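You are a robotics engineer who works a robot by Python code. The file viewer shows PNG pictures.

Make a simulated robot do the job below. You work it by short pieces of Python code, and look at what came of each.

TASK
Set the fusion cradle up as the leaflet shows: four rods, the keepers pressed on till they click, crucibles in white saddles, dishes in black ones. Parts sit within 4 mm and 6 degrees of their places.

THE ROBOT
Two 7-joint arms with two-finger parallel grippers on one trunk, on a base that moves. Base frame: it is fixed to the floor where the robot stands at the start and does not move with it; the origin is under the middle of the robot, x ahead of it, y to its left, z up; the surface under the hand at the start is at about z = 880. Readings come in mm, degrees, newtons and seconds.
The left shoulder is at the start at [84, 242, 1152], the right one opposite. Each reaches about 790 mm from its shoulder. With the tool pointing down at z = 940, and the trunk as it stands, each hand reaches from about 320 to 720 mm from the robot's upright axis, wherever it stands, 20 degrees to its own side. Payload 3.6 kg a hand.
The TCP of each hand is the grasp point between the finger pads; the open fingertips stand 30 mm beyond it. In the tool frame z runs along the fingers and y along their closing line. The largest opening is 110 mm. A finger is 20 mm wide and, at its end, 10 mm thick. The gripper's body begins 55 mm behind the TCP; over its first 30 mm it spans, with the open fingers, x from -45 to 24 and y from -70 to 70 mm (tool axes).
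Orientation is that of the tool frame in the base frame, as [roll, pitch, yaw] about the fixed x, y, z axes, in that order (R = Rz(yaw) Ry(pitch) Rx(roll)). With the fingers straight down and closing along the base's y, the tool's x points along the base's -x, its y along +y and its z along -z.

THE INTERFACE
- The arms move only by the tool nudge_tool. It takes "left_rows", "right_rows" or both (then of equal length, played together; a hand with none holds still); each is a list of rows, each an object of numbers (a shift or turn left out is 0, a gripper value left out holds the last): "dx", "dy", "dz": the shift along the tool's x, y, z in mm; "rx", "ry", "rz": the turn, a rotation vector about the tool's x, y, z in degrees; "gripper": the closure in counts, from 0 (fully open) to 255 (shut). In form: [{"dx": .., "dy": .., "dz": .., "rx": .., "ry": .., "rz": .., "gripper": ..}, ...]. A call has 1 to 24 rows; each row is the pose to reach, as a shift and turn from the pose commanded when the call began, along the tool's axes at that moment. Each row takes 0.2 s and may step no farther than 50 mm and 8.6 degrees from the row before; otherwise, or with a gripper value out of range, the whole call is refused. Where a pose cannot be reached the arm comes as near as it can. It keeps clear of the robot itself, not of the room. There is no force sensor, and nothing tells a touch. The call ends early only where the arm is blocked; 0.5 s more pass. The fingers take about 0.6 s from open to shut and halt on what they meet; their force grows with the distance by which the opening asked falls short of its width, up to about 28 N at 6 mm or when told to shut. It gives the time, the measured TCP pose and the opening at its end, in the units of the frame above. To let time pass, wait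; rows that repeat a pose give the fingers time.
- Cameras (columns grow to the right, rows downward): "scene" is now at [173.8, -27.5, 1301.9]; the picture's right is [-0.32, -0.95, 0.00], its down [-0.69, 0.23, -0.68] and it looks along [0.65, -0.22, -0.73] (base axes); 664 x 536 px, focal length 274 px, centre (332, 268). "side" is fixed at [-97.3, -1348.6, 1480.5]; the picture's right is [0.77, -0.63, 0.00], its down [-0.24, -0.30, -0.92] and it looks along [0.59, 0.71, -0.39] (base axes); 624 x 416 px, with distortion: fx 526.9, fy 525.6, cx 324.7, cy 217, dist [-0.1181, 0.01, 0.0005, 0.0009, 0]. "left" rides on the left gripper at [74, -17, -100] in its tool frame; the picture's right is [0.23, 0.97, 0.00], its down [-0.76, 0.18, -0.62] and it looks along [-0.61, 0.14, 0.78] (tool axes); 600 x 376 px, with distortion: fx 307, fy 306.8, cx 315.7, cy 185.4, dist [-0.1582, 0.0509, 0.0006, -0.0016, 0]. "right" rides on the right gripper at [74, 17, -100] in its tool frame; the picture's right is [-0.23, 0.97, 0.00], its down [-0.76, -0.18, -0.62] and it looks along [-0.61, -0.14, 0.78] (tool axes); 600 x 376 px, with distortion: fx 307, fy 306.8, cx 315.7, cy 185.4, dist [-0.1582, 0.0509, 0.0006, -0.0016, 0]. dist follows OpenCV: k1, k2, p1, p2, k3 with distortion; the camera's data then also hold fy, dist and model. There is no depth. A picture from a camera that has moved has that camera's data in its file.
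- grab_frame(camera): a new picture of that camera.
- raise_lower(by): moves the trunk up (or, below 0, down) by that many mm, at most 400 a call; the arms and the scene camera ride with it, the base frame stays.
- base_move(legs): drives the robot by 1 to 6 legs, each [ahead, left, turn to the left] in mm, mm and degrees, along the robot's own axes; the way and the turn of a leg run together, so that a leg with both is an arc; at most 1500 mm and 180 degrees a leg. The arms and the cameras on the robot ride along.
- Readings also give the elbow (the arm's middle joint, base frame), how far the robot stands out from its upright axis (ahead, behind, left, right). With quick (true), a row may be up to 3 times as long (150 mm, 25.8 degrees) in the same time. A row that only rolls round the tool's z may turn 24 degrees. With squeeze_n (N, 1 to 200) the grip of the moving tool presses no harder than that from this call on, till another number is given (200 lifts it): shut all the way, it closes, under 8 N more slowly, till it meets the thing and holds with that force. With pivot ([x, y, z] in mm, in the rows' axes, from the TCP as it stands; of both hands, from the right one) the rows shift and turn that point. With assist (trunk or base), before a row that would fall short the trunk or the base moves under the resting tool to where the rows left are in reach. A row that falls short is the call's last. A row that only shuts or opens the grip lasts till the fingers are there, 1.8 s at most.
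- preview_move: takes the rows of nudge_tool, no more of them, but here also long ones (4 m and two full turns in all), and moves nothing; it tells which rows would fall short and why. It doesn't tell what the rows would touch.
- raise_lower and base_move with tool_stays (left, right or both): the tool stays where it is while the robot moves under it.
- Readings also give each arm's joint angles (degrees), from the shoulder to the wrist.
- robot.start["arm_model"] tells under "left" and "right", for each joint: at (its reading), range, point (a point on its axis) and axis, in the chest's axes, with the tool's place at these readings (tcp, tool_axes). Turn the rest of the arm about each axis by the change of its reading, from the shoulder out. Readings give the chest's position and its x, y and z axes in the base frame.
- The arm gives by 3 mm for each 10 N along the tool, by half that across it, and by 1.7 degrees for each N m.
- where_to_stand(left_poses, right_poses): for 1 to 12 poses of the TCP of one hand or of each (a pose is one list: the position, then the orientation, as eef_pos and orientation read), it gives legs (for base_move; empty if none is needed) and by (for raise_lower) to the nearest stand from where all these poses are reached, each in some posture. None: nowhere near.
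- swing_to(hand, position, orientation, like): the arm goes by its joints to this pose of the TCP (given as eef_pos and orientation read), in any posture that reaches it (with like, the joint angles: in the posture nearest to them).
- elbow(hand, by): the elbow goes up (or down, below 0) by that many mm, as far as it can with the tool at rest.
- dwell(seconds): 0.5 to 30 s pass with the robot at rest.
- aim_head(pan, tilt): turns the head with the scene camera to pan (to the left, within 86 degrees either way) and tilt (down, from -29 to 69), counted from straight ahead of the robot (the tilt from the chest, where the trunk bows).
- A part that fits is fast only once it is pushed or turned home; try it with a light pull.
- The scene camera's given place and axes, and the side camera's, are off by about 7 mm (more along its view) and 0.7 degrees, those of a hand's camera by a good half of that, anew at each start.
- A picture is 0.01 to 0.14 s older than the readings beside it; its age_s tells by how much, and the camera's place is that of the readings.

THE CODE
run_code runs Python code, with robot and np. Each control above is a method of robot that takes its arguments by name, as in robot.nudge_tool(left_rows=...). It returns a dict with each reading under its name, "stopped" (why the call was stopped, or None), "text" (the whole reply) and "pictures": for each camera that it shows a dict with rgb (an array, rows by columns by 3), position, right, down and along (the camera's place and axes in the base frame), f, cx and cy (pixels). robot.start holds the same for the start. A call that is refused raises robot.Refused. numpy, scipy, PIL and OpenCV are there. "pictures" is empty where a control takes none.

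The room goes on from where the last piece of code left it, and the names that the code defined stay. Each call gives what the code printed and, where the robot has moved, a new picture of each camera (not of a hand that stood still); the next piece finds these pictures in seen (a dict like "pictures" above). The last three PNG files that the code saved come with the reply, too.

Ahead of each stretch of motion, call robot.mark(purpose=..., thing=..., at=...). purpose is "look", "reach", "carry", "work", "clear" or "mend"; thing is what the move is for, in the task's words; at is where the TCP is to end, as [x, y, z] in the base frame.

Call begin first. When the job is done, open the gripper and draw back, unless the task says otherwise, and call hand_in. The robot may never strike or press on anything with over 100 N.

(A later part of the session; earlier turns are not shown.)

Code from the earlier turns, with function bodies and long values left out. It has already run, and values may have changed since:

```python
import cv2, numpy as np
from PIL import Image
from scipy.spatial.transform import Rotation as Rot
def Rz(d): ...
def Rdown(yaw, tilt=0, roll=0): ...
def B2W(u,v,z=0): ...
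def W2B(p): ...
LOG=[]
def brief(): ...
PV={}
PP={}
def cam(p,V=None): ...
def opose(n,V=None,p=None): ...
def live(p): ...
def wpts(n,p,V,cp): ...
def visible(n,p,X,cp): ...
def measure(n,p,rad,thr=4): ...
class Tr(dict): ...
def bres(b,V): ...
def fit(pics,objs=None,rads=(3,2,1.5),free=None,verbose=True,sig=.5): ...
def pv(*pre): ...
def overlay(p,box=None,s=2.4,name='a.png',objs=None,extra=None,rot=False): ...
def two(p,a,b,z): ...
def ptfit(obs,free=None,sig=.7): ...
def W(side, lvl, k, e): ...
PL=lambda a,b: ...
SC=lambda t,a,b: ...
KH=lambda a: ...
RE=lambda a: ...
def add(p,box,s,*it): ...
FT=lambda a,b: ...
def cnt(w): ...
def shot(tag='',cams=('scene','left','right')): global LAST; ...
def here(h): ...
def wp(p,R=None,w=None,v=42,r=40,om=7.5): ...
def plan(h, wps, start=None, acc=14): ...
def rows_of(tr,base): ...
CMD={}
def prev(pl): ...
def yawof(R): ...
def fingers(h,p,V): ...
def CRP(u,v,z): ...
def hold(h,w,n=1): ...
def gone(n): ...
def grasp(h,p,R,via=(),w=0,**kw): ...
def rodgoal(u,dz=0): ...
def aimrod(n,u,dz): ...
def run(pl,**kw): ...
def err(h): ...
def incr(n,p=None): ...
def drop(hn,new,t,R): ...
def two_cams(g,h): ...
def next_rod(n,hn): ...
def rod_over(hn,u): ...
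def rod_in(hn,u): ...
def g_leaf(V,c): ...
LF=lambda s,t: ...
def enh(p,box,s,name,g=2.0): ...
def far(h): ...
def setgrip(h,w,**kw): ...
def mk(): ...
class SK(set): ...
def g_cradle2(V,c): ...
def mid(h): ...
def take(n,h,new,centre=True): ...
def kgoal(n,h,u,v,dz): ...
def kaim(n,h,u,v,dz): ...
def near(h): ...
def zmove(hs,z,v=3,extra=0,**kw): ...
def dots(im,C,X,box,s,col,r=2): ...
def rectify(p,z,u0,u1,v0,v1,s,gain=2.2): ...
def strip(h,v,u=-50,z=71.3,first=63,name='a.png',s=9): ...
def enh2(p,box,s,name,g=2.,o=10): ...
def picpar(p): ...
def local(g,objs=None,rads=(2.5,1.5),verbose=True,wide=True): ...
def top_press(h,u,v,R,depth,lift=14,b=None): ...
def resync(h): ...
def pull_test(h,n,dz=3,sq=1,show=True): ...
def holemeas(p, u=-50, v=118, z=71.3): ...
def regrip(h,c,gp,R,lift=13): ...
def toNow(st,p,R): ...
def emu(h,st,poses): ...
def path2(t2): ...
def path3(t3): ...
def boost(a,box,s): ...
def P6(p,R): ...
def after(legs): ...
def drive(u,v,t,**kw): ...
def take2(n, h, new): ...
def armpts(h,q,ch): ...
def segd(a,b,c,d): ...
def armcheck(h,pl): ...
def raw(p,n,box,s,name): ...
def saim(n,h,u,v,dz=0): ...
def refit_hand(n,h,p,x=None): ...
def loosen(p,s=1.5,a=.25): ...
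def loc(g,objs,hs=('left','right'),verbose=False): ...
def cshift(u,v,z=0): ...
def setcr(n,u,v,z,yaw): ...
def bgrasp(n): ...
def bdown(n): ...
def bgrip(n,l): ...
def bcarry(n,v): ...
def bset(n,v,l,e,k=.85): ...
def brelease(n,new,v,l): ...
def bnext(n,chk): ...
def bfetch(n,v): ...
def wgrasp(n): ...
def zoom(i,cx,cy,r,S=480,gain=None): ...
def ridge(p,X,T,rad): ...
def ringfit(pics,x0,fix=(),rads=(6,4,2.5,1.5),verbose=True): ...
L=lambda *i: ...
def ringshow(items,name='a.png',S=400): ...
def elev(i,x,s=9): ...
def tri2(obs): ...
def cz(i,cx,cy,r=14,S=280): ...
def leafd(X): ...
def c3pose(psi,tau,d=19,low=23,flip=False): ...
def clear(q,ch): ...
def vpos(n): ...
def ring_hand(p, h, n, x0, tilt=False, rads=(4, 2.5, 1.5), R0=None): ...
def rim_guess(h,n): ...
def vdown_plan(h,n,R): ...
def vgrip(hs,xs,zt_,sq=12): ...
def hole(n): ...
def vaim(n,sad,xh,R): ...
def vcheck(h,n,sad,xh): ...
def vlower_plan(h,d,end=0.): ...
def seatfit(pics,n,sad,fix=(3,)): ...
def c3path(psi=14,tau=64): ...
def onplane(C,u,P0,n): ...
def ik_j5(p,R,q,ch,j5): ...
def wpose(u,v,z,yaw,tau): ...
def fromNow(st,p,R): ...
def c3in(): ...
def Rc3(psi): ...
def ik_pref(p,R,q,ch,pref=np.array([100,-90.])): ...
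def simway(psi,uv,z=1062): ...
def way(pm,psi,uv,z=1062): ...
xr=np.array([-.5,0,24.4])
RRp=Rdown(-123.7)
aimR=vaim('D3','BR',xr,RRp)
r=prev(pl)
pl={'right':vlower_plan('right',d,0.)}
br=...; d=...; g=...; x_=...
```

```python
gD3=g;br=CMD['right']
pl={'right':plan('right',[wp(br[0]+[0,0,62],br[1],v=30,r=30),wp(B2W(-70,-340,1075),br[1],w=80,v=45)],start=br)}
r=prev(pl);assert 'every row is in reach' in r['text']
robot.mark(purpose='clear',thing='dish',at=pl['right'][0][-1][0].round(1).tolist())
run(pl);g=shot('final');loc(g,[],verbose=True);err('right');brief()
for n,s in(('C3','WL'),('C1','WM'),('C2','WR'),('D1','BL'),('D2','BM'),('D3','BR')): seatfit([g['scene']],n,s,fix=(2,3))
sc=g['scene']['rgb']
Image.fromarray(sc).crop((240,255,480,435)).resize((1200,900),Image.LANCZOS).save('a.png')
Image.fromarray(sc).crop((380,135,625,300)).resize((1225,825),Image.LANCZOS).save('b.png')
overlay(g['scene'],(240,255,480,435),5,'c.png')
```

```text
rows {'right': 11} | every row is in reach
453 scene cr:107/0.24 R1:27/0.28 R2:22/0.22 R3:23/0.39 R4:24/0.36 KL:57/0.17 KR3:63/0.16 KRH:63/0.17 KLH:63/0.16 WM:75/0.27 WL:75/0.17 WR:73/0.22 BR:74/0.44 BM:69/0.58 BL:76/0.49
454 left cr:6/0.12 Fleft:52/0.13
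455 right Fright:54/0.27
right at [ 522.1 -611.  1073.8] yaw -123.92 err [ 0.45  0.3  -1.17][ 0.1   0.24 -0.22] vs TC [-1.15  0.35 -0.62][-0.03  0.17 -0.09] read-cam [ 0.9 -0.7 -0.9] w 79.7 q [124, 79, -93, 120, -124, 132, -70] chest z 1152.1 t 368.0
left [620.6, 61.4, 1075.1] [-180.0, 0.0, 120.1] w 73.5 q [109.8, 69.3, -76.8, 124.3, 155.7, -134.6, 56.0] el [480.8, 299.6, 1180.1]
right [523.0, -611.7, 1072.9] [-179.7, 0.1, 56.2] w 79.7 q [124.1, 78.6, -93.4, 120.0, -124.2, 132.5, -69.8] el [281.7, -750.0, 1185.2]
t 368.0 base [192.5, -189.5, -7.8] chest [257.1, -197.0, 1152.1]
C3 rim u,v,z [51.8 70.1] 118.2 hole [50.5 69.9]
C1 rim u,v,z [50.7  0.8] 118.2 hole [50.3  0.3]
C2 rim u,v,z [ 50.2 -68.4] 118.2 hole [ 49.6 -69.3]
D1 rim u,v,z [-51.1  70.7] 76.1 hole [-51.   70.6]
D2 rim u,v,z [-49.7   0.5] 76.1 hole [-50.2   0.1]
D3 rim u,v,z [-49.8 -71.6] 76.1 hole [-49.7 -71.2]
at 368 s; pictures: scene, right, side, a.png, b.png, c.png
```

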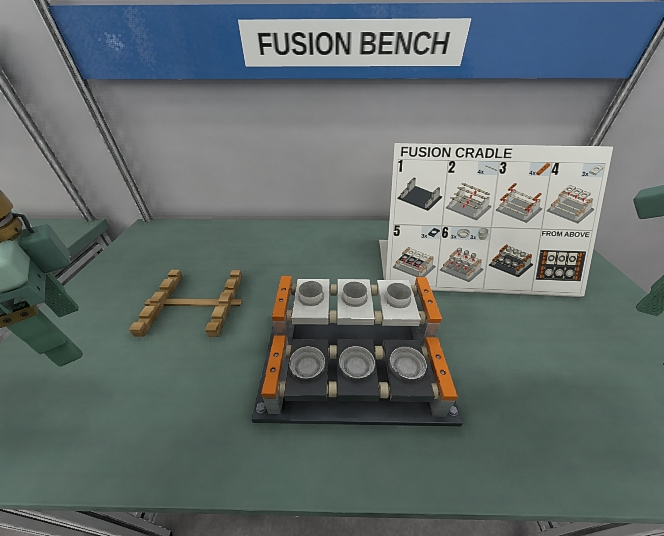

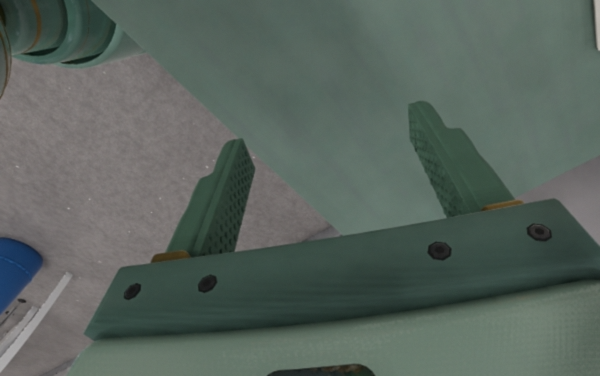

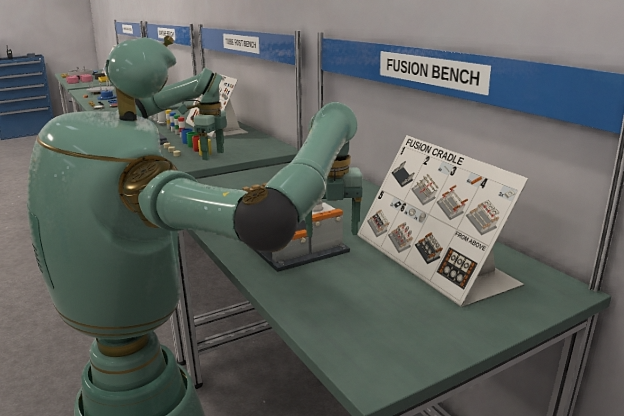

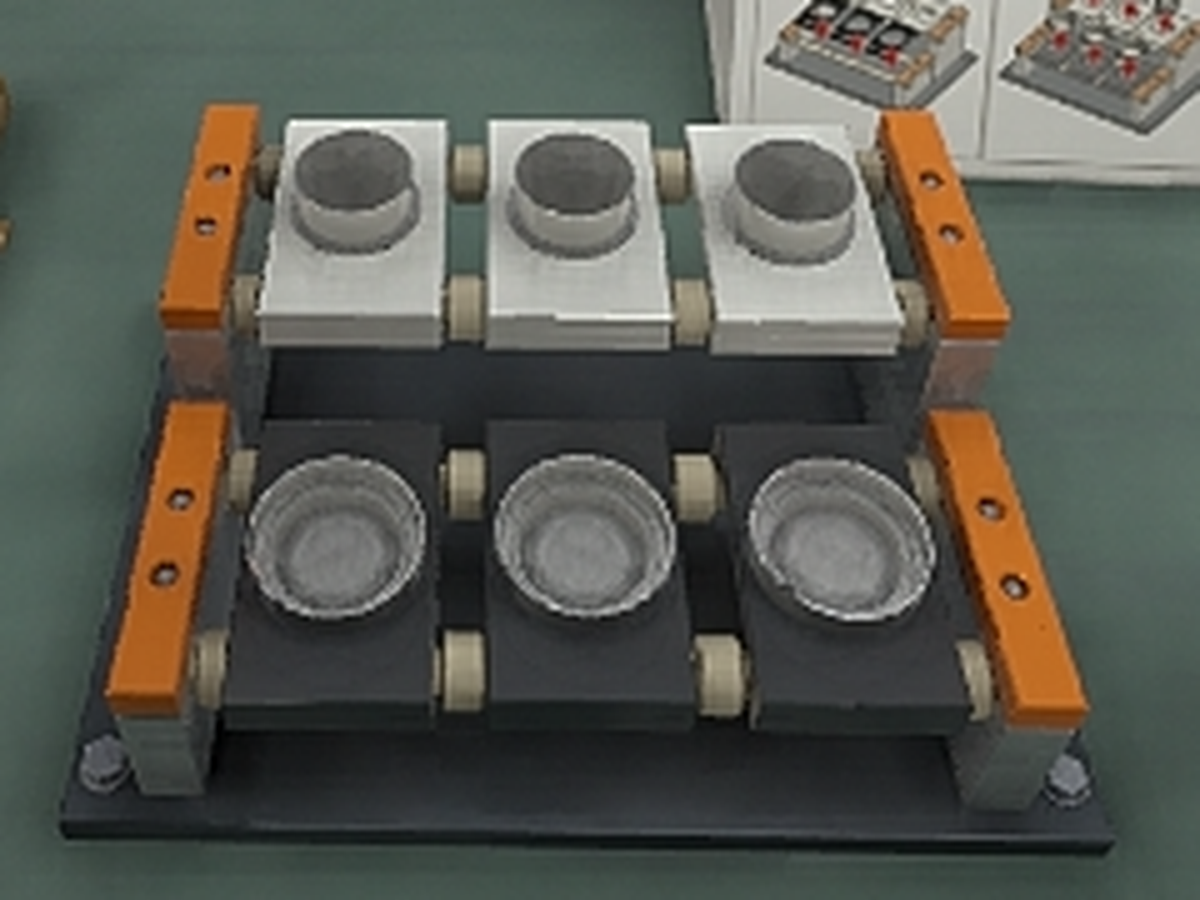

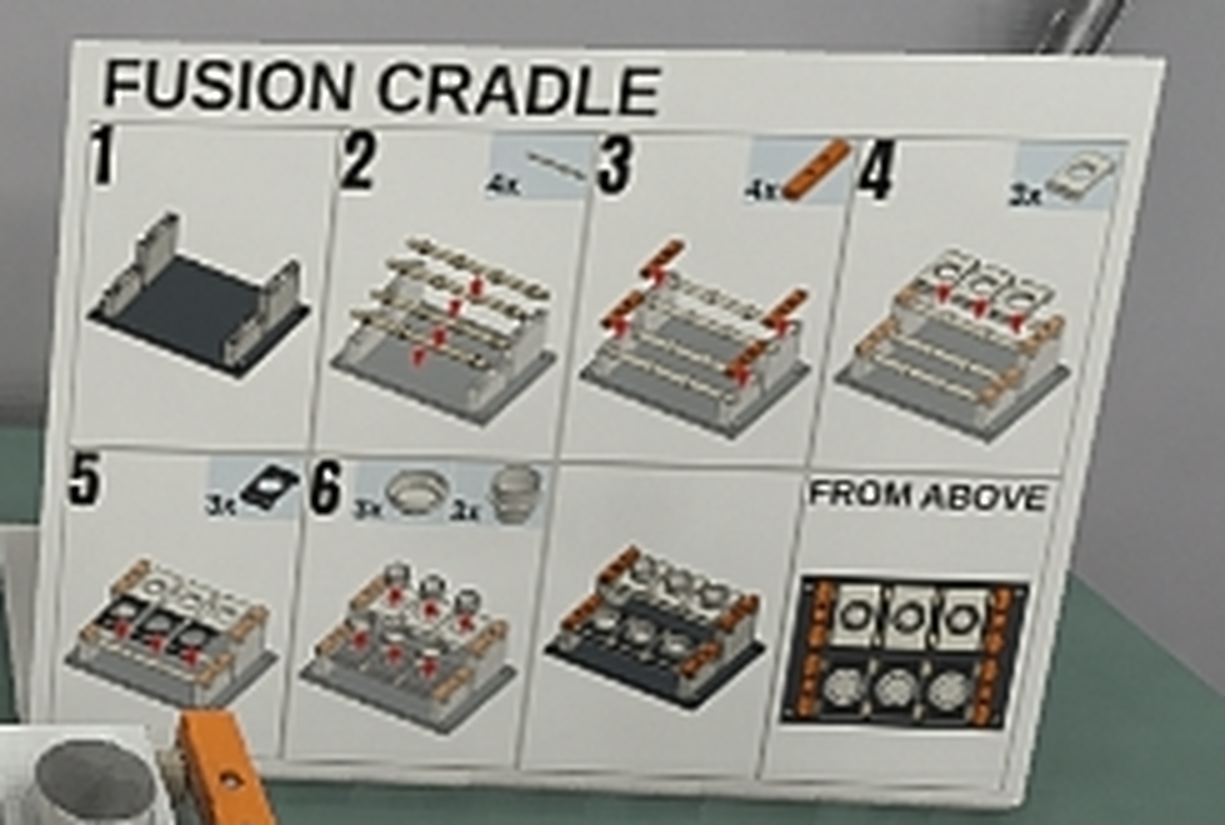

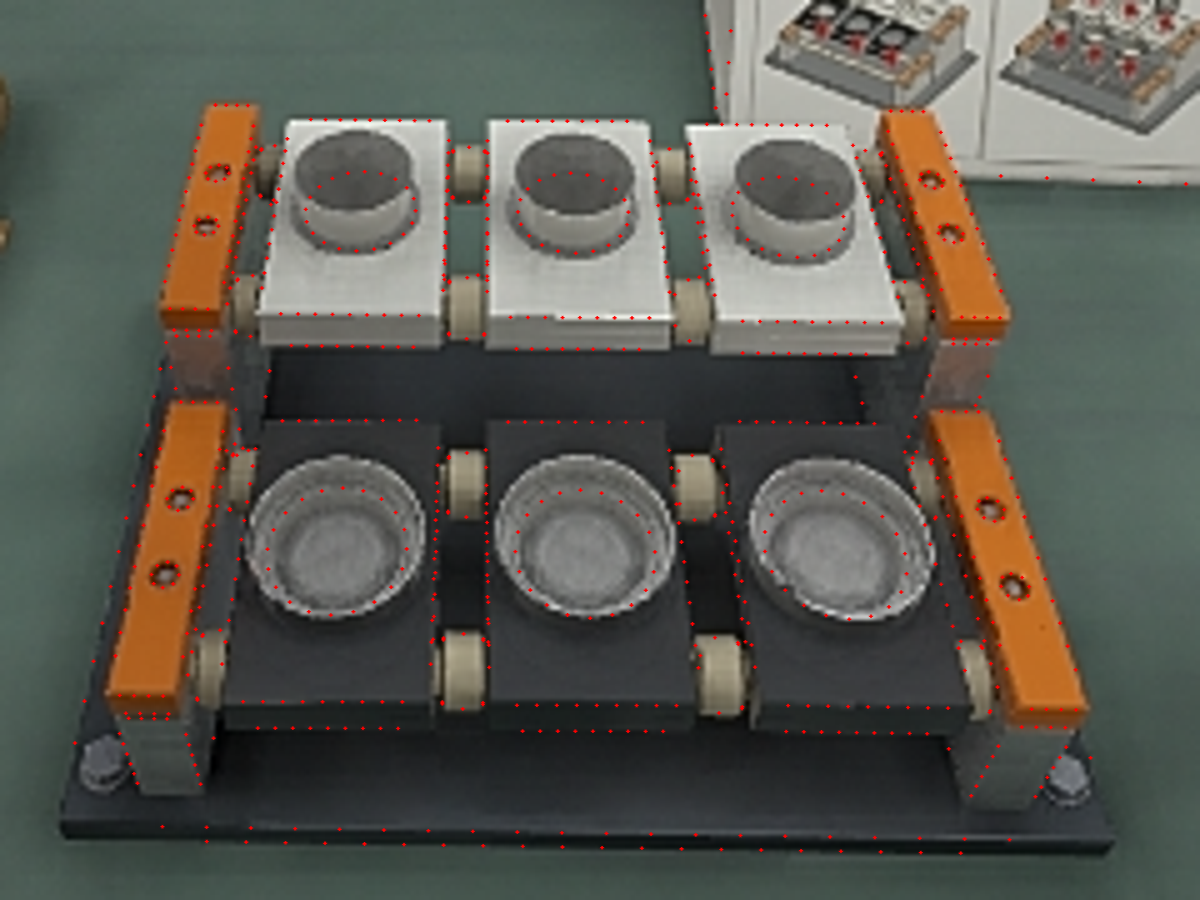

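```python
def rep(ns):
    for n in ns:
        t,R=opose(n);l=Rz(-PV['cr:a'])@(t-CRP(0,0,0));Q=Rz(-PV['cr:a'])@R
        print('  ',n,l.round(1),Rot.from_matrix(Q).as_euler('xyz',degrees=True).round(1))
rep(['R1','R2','R3','R4','KL','KLH','KR3','KRH','WL','WM','WR','BL','BM','BR'])
print([(p['id'],p['cam'],p.get('tag')) for p in LOG[-42:]] if isinstance(LOG,list) else None)
```

```text
   R1 [-79.3  -0.5  53.6] [ 0.  -0.1 89.9]
   R2 [-20.4  -0.7  53.8] [ 0.  0. 90.]
   R3 [20.6 -0.3 88.7] [ 0.  0. 90.]
   R4 [80.8 -0.2 88.7] [ 0.  0. 90.]
   KL [-49.8 117.8  61.4] [ 0.  -0.1 -0. ]
   KLH [ 50.2 118.1  96.5] [ 0.9 -0.   0.3]
   KR3 [ -50.  -118.    61.3] [-0.2  0.  -0. ]
   KRH [  49.8 -117.7   96.6] [1.1 0.1 0.3]
   WL [50.5 69.9 86.6] [ 0.1  0.1 -0.1]
   WM [50.3  0.3 86.9] [-0.5 -0.2  0. ]
   WR [ 49.6 -69.3  86.6] [ 0.1 -0.   0.1]
   BL [-51.   70.6  52.6] [-1.5  0.3 -0. ]
   BM [-50.2   0.1  51.7] [ 0.5 -0.3  0.9]
   BR [-49.7 -71.2  52. ] [ 0.9 -0.4  0.3]
[(414, 'scene', 'd1 lifted'), (415, 'left', 'd1 lifted'), (416, 'right', 'd1 lifted'), (417, 'scene', 'd1 over BL'), (418, 'left', 'd1 over BL'), (419, 'right', 'd1 over BL'), (420, 'scene', 'd1 seated'), (421, 'left', 'd1 seated'), (422, 'right', 'd1 seated'), (423, 'scene', 'd1 released'), (424, 'left', 'd1 released'), (425, 'right', 'd1 released'), (426, 'scene', 'd2 over BM'), (427, 'left', 'd2 over BM'), (428, 'right', 'd2 over BM'), (429, 'scene', 'd2 seated'), (430, 'left', 'd2 seated'), (431, 'right', 'd2 seated'), (432, 'scene', 'd2 released'), (433, 'left', 'd2 released'), (434, 'right', 'd2 released'), (435, 'scene', 'over d3'), (436, 'left', 'over d3'), (437, 'right', 'over d3'), (438, 'scene', 'at d3'), (439, 'left', 'at d3'), (440, 'right', 'at d3'), (441, 'scene', 'd3 gripped'), (442, 'left', 'd3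 gripped'), (443, 'right', 'd3 gripped'), (444, 'scene', 'd3 over BR'), (445, 'left', 'd3 over BR'), (446, 'right', 'd3 over BR'), (447, 'scene', 'd3 seated'), (448, 'left', 'd3 seated'), (449, 'right', 'd3 seated'), (450, 'scene', 'd3 released'), (451, 'left', 'd3 released'), (452, 'right', 'd3 released'), (453, 'scene', 'final'), (454, 'left', 'final'), (455, 'right', 'final')]
at 368 s; pictures: none, as the robot has not moved
```

```python
import copy
PV0=copy.deepcopy(PV);PP0=copy.deepcopy(PP)
ks=['KL','KLH','KR3','KRH']
for n in ks+['BL','BM','BR']:
    for k in list(PP):
        if k.split(':')[0]==n and ':' in k: PP[k]=(PV[k],3. if k.split(':')[1] in 'xyz' else 1.5)
for n in ks: PV[n+':z']+=.7
pics=[LOG[i] for i in(397,407,414,418,421,424,428,431,435,446,449,452,453)]
ids=['p%d.'%p['id'] for p in pics]
fit(pics,rads=(2.5,1.5,1.5),verbose=False,free=lambda k:any(k.startswith(i) for i in ids) or k.split(':')[0] in ks+['BL','BM','BR'] and ':' in k)
rep(ks+['BL','BM','BR'])
PV.update(PV0);PP.update(PP0)
def cr(i,box,S): return np.array(Image.fromarray(LOG[i]['rgb']).crop(box).resize(S,Image.LANCZOS))
Image.fromarray(np.vstack([np.hstack([cr(424,(320,10,440,130),(500,500)),cr(424,(470,180,570,280),(500,500))]),np.hstack([cr(446,(320,140,420,240),(500,500)),cr(446,(500,80,600,180),(500,500))])])).save('a.png')
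```

```text
KL [-50.2 118.2  61.8] [ 1.   0.1 -0.1]
   KLH [ 49.6 118.   97.3] [ 0.9 -0.3  0.1]
   KR3 [ -49.9 -117.9   61.6] [ 0.4 -0.1  0.1]
   KRH [  49.9 -117.8   96.7] [-0.2 -0.3  0.4]
   BL [-50.9  70.3  52.2] [ 0.2 -0.   0.1]
   BM [-50.    0.2  52.1] [ 0.7 -0.1  0. ]
   BR [-49.7 -71.8  51.5] [ 0.7 -0.   0.1]
at 368 s; pictures: a.png
```

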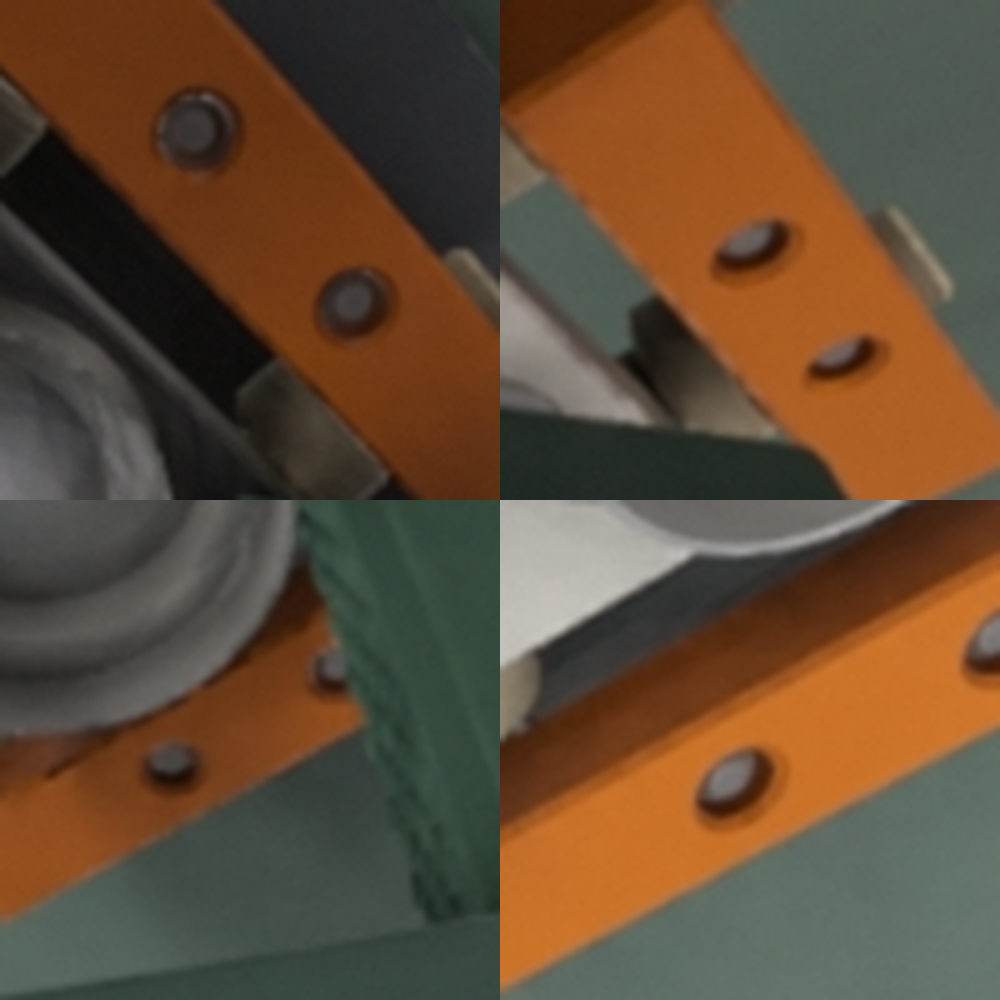

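```python
names=[k for k,v in globals().items() if callable(v) and hasattr(v,'__code__') and v.__code__.co_filename==shot.__code__.co_filename or (callable(v) and hasattr(v,'__code__') and not v.__code__.co_filename.startswith('/usr'))]
print(names)
print([(p['id'],p['cam'][0],p.get('tag')) for p in LOG if p['cam']!='scene' and 170<p['id']<330])
```

```text
['crop', 'least_squares', 'Kof', 'Rof', 'proj', 'ray', 'onz', 'tri', 'top', 'show', 'L', 'rodr', 'ortho', 'fk', 'chest_of', 'Rz', 'chest_at', 'Rdown', 'ik', 'sols', 'B2W', 'W2B', 'stand', 'feas', 'upd', 'pose', 'snap', 'leg_to', 'brief', 'map_coordinates', 'gaussian_filter', 'par', 'picpar', 'cam', 'seg', 'rect', 'circ', 'silx', 'silz', 'g_cradle', 'g_keeper', 'g_sad', 'g_rod', 'addob', 'opose', 'hpose', 'fingers', 'gboxes', 'hit', 'live', 'wpts', 'visible', 'measure', 'bres', 'fit', 'pv', 'overlay', 'two', 'ptfit', 'W', 'PL', 'SC', 'KH', 'RE', 'add', 'FT', 'cnt', 'shot', 'here', 'wp', 'plan', 'rows_of', 'run', 'prev', 'yawof', 'err', 'CRP', 'local', 'hold', 'take', 'gone', 'grasp', 'rodgoal', 'aimrod', 'incr', 'far', 'drop', 'two_cams', 'next_rod', 'rod_over', 'rod_in', 'g_leaf', 'LF', 'enh', 'setgrip', 'mk', '_gc', 'g_cradle2', 'mid', 'kgoal', 'kaim', 'near', 'zmove', 'dots', 'rectify', 'strip', 'enh2', 'top_press', 'resync', 'pull_test', 'holemeas', 'regrip', 'toNow', 'emu', 'path2', 'path3', 'boost', 'P6', 'after', 'drive', 'take2', 'armpts', 'segd', 'armcheck', 'raw', 'saim', 'refit_hand', 'loosen', 'loc', 'cshift', 'setcr', 'bgrasp', 'bdown', 'bgrip', 'bcarry', 'bset', 'brelease', 'bnext', 'bfetch', 'wgrasp', 'zoom', 'ridge', 'ringfit', 'ringshow', 'elev', 'tri2', 'cz', 'leafd', 'c3pose', 'clear', 'vpos', 'ring_hand', 'rim_guess', 'vdown_plan', 'vgrip', 'hole', 'vaim', 'vcheck', 'vlower_plan', 'seatfit', 'c3path',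 'onplane', 'ik_j5', 'wpose', 'c3in', 'fromNow', 'Rc3', 'ik_pref', 'simway', 'way', 'rep', 'cr']
[(172, 'l', 'grip'), (173, 'r', 'grip'), (175, 'l', 'pull'), (176, 'r', 'pull'), (178, 'l', 'pull'), (179, 'r', 'pull'), (181, 'l', 'let go'), (182, 'r', 'let go'), (184, 'l', 'firm'), (185, 'r', 'firm'), (187, 'l', 'kr above'), (188, 'r', 'kr above'), (190, 'l', 'press'), (191, 'r', 'press'), (193, 'l', 'released'), (194, 'r', 'released'), (196, 'l', 'clear'), (197, 'r', 'clear'), (198, 's', 'girth'), (200, 'l', 'stand B'), (201, 'r', 'stand B'), (202, 's', 'girth'), (204, 'l', 'k2 above'), (205, 'r', 'k2 above'), (207, 'l', 'k2 at'), (208, 'r', 'k2 at'), (210, 'l', 'k2 grip'), (211, 'r', 'k2 grip'), (213, 'l', 'k2 over'), (214, 'r', 'k2 over'), (216, 'l', 'k2 on'), (217, 'r', 'k2 on'), (219, 'l', 'press'), (220, 'r', 'press'), (222, 'l', 'released'), (223, 'r', 'released'), (225, 'l', 'up'), (226, 'r', 'up'), (228, 'l', 'stand C'), (229, 'r', 'stand C'), (231, 'l', 'k3 pre'), (232, 'r', 'k3 pre'), (234, 'l', 'k3 at'), (235, 'r', 'k3 at'), (237, 'l', 'k3 grip'), (238, 'r', 'k3 grip'), (240, 'l', 'k3 out'), (241, 'r', 'k3 out'), (243, 'l', 'stand A2'), (244, 'r', 'stand A2'), (246, 'l', 'k3 over'), (247, 'r', 'k3 over'), (249, 'l', 'k3 low'), (250, 'r', 'k3 low'), (252, 'l', 'k3 on'), (253, 'r', 'k3 on'), (255, 'l', 'press'), (256, 'r', 'press'), (258, 'l', 'released'), (259, 'r', 'released'), (261, 'l', 'w1 pre'), (262, 'r', 'w1 pre'), (264, 'l', 'w2 grip'), (265, 'r', 'w2 grip'), (267, 'l', 'w2 over'), (268, 'r', 'w2 over'), (270, 'l', 'w2 down'), (271, 'r', 'w2 down'), (273, 'l', 'w1 over'), (274, 'r', 'w1 over'), (276, 'l', 'w1 down'), (277, 'r', 'w1 down'), (279, 'l', 'w3 grip'), (280, 'r', 'w3 grip'), (282, 'l', 'w3 over'), (283, 'r', 'w3 over'), (285, 'l', 'w3 down'),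 (286, 'r', 'w3 down'), (288, 'l', 'whites'), (289, 'r', 'whites'), (291, 'l', 'stand B2'), (292, 'r', 'stand B2'), (294, 'l', 'b3 pre'), (295, 'r', 'b3 pre'), (297, 'l', 'B3 at'), (298, 'r', 'B3 at'), (300, 'l', 'B3 grip'), (301, 'r', 'B3 grip'), (303, 'l', 'b3 over'), (304, 'r', 'b3 over'), (306, 'l', 'B3 down'), (307, 'r', 'B3 down'), (309, 'l', 'B2 pre'), (310, 'r', 'B2 pre'), (312, 'l', 'B2 at'), (313, 'r', 'B2 at'), (315, 'l', 'B2 grip'), (316, 'r', 'B2 grip'), (318, 'l', 'B2 over'), (319, 'r', 'B2 over'), (321, 'l', 'b2b pre'), (322, 'r', 'b2b pre'), (324, 'l', 'B2b at'), (325, 'r', 'B2b at'), (327, 'l', 'b2b lifted'), (328, 'r', 'b2b lifted')]
at 368 s; pictures: none, as the robot has not moved
```

```python
def kv(ids,u,v,z,name):
    ims=[];s=12
    for i in ids:
        p=LOG[i];im=rectify(p,z,u-20,u+20,v-8,v+8,s).copy()
        for a in(-12,12): cv2.drawMarker(im,(8*s,int((20-a)*s)),(0,255,255),0,8,1)
        C=cam(p);l=Rz(-PV['cr:a'])@(C['position']-CRP(u,v,z))
        cv2.putText(im,'%d %s'%(i,p['tag']),(2,im.shape[0]-8),0,.5,(255,255,255),1);cv2.putText(im,'%.1f %.1f'%(l[0]/l[2],l[1]/l[2]),(2,16),0,.5,(255,255,255),1);ims.append(im)
    Image.fromarray(np.hstack(ims)).save(name)
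kv([216,219,222,225,282,418,421,424],50,118,106.3,'a.png')
kv([217,220,223,226,407,446,449,452],50,-118,106.3,'b.png')
```

```text
at 368 s; pictures: a.png, b.png
```

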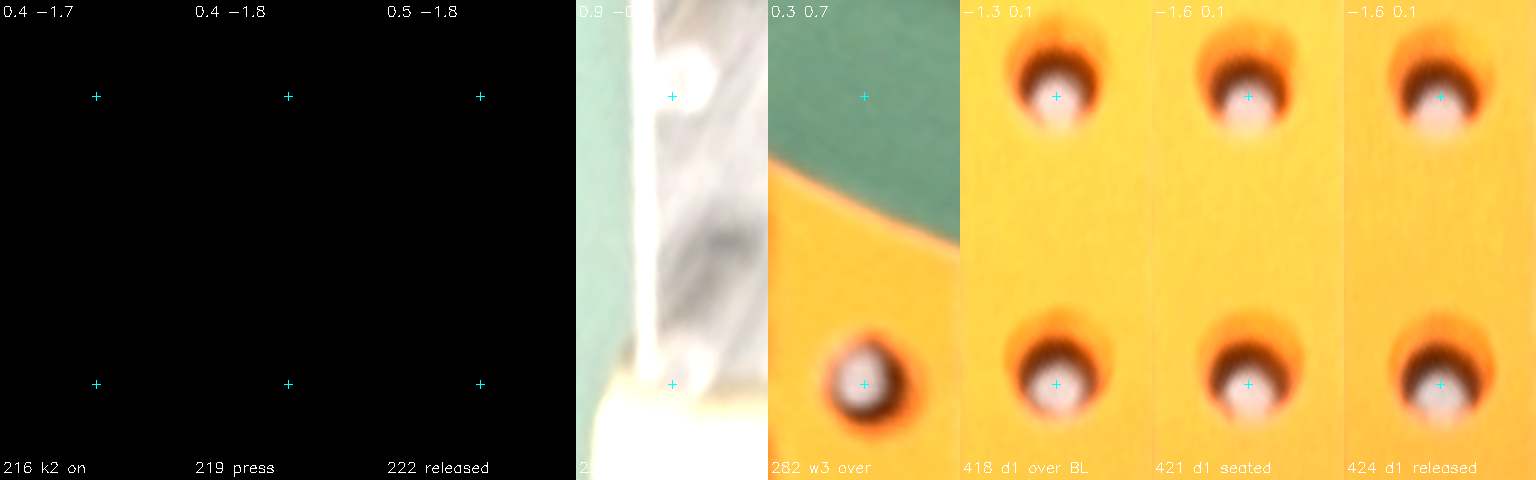

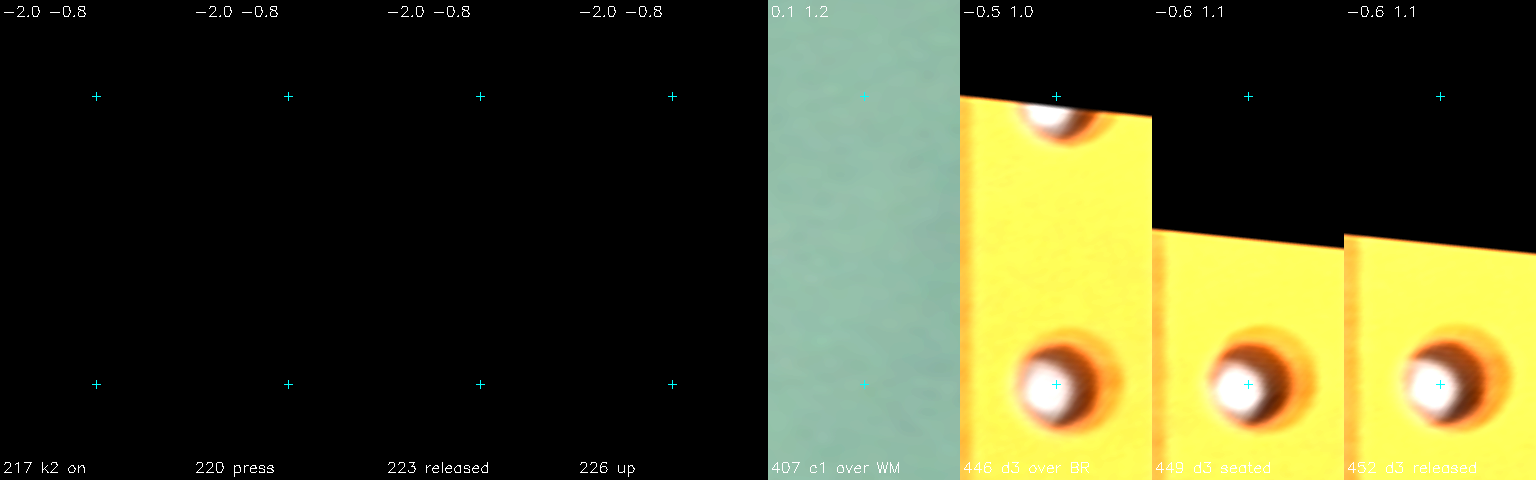

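```python
def kv2(items,name):
    ims=[];s=14
    for i,u,v,z,lab in items:
        p=LOG[i];im=rectify(p,z,u-20,u+20,v-7,v+7,s,1.).astype(float);im=(np.clip(im/np.percentile(im,99.5),0,1)*255).astype(np.uint8).copy()
        C=cam(p);l=Rz(-PV['cr:a'])@(C['position']-CRP(u,v,z))
        cv2.putText(im,'%d %s'%(i,lab),(2,im.shape[0]-8),0,.5,(255,255,255),1);cv2.putText(im,'%.2f %.2f'%(l[0]/l[2],l[1]/l[2]),(2,im.shape[0]//2),0,.5,(0,0,0),1);ims.append(im)
    Image.fromarray(np.hstack(ims)).save(name)
kv2([(252,50,118,106.3,'KLH on'),(255,50,118,106.3,'KLH press'),(258,50,118,106.3,'KLH rel'),(261,50,118,106.3,'KLH w1pre'),(282,50,118,106.3,'KLH w3'),(285,50,118,106.3,'KLH w3d'),(418,50,118,106.3,'KLH now')],'a.png')
kv2([(216,50,-118,106.3,'KRH on'),(222,50,-118,106.3,'KRH rel'),(225,50,-118,106.3,'KRH up'),(446,50,-118,106.3,'KRH now'),(446,-50,-118,71.3,'KR now'),(452,-50,-118,71.3,'KR now'),(424,-50,118,71.3,'KL now')],'b.png')
```

```text
at 368 s; pictures: a.png, b.png
```

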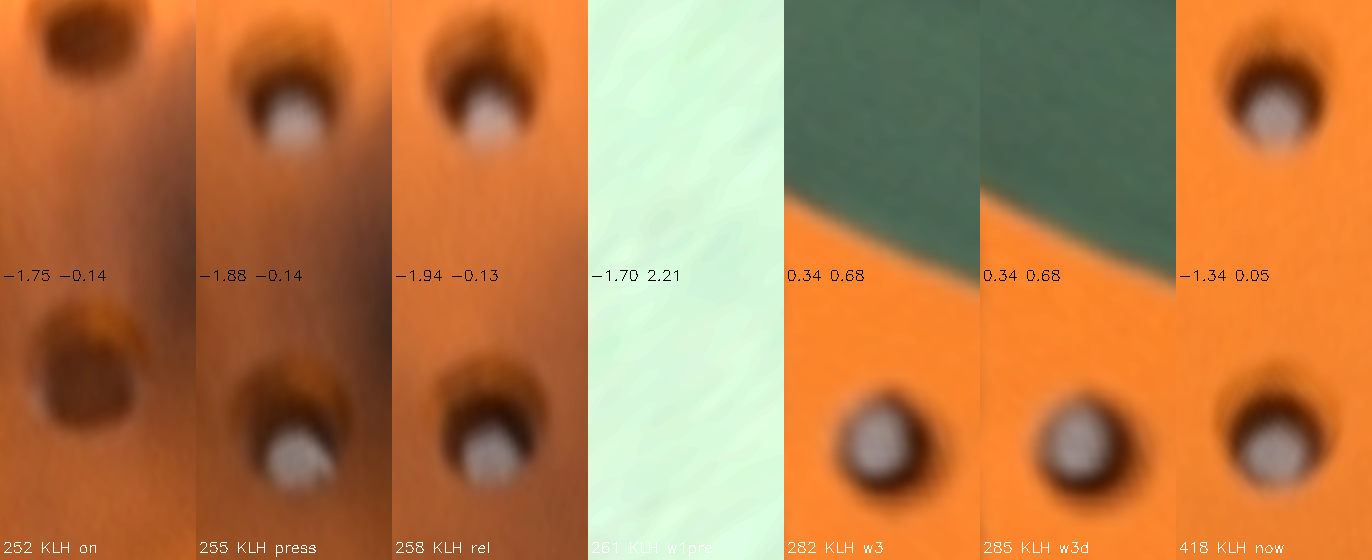

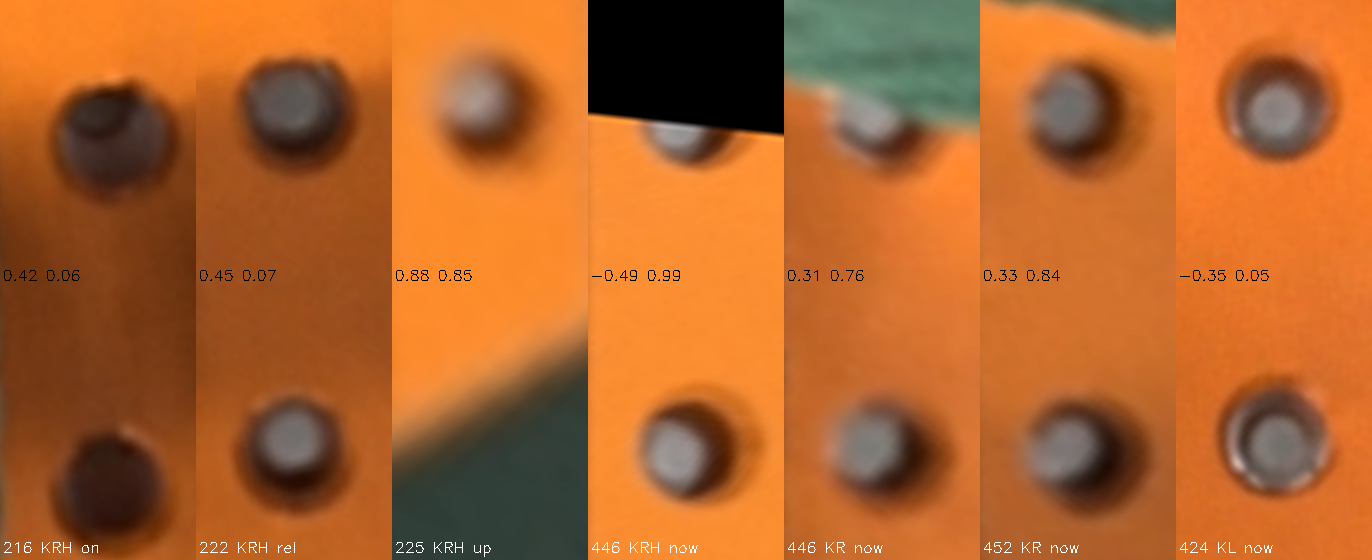

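Request:
hand_in()

```text
Handed in.
```

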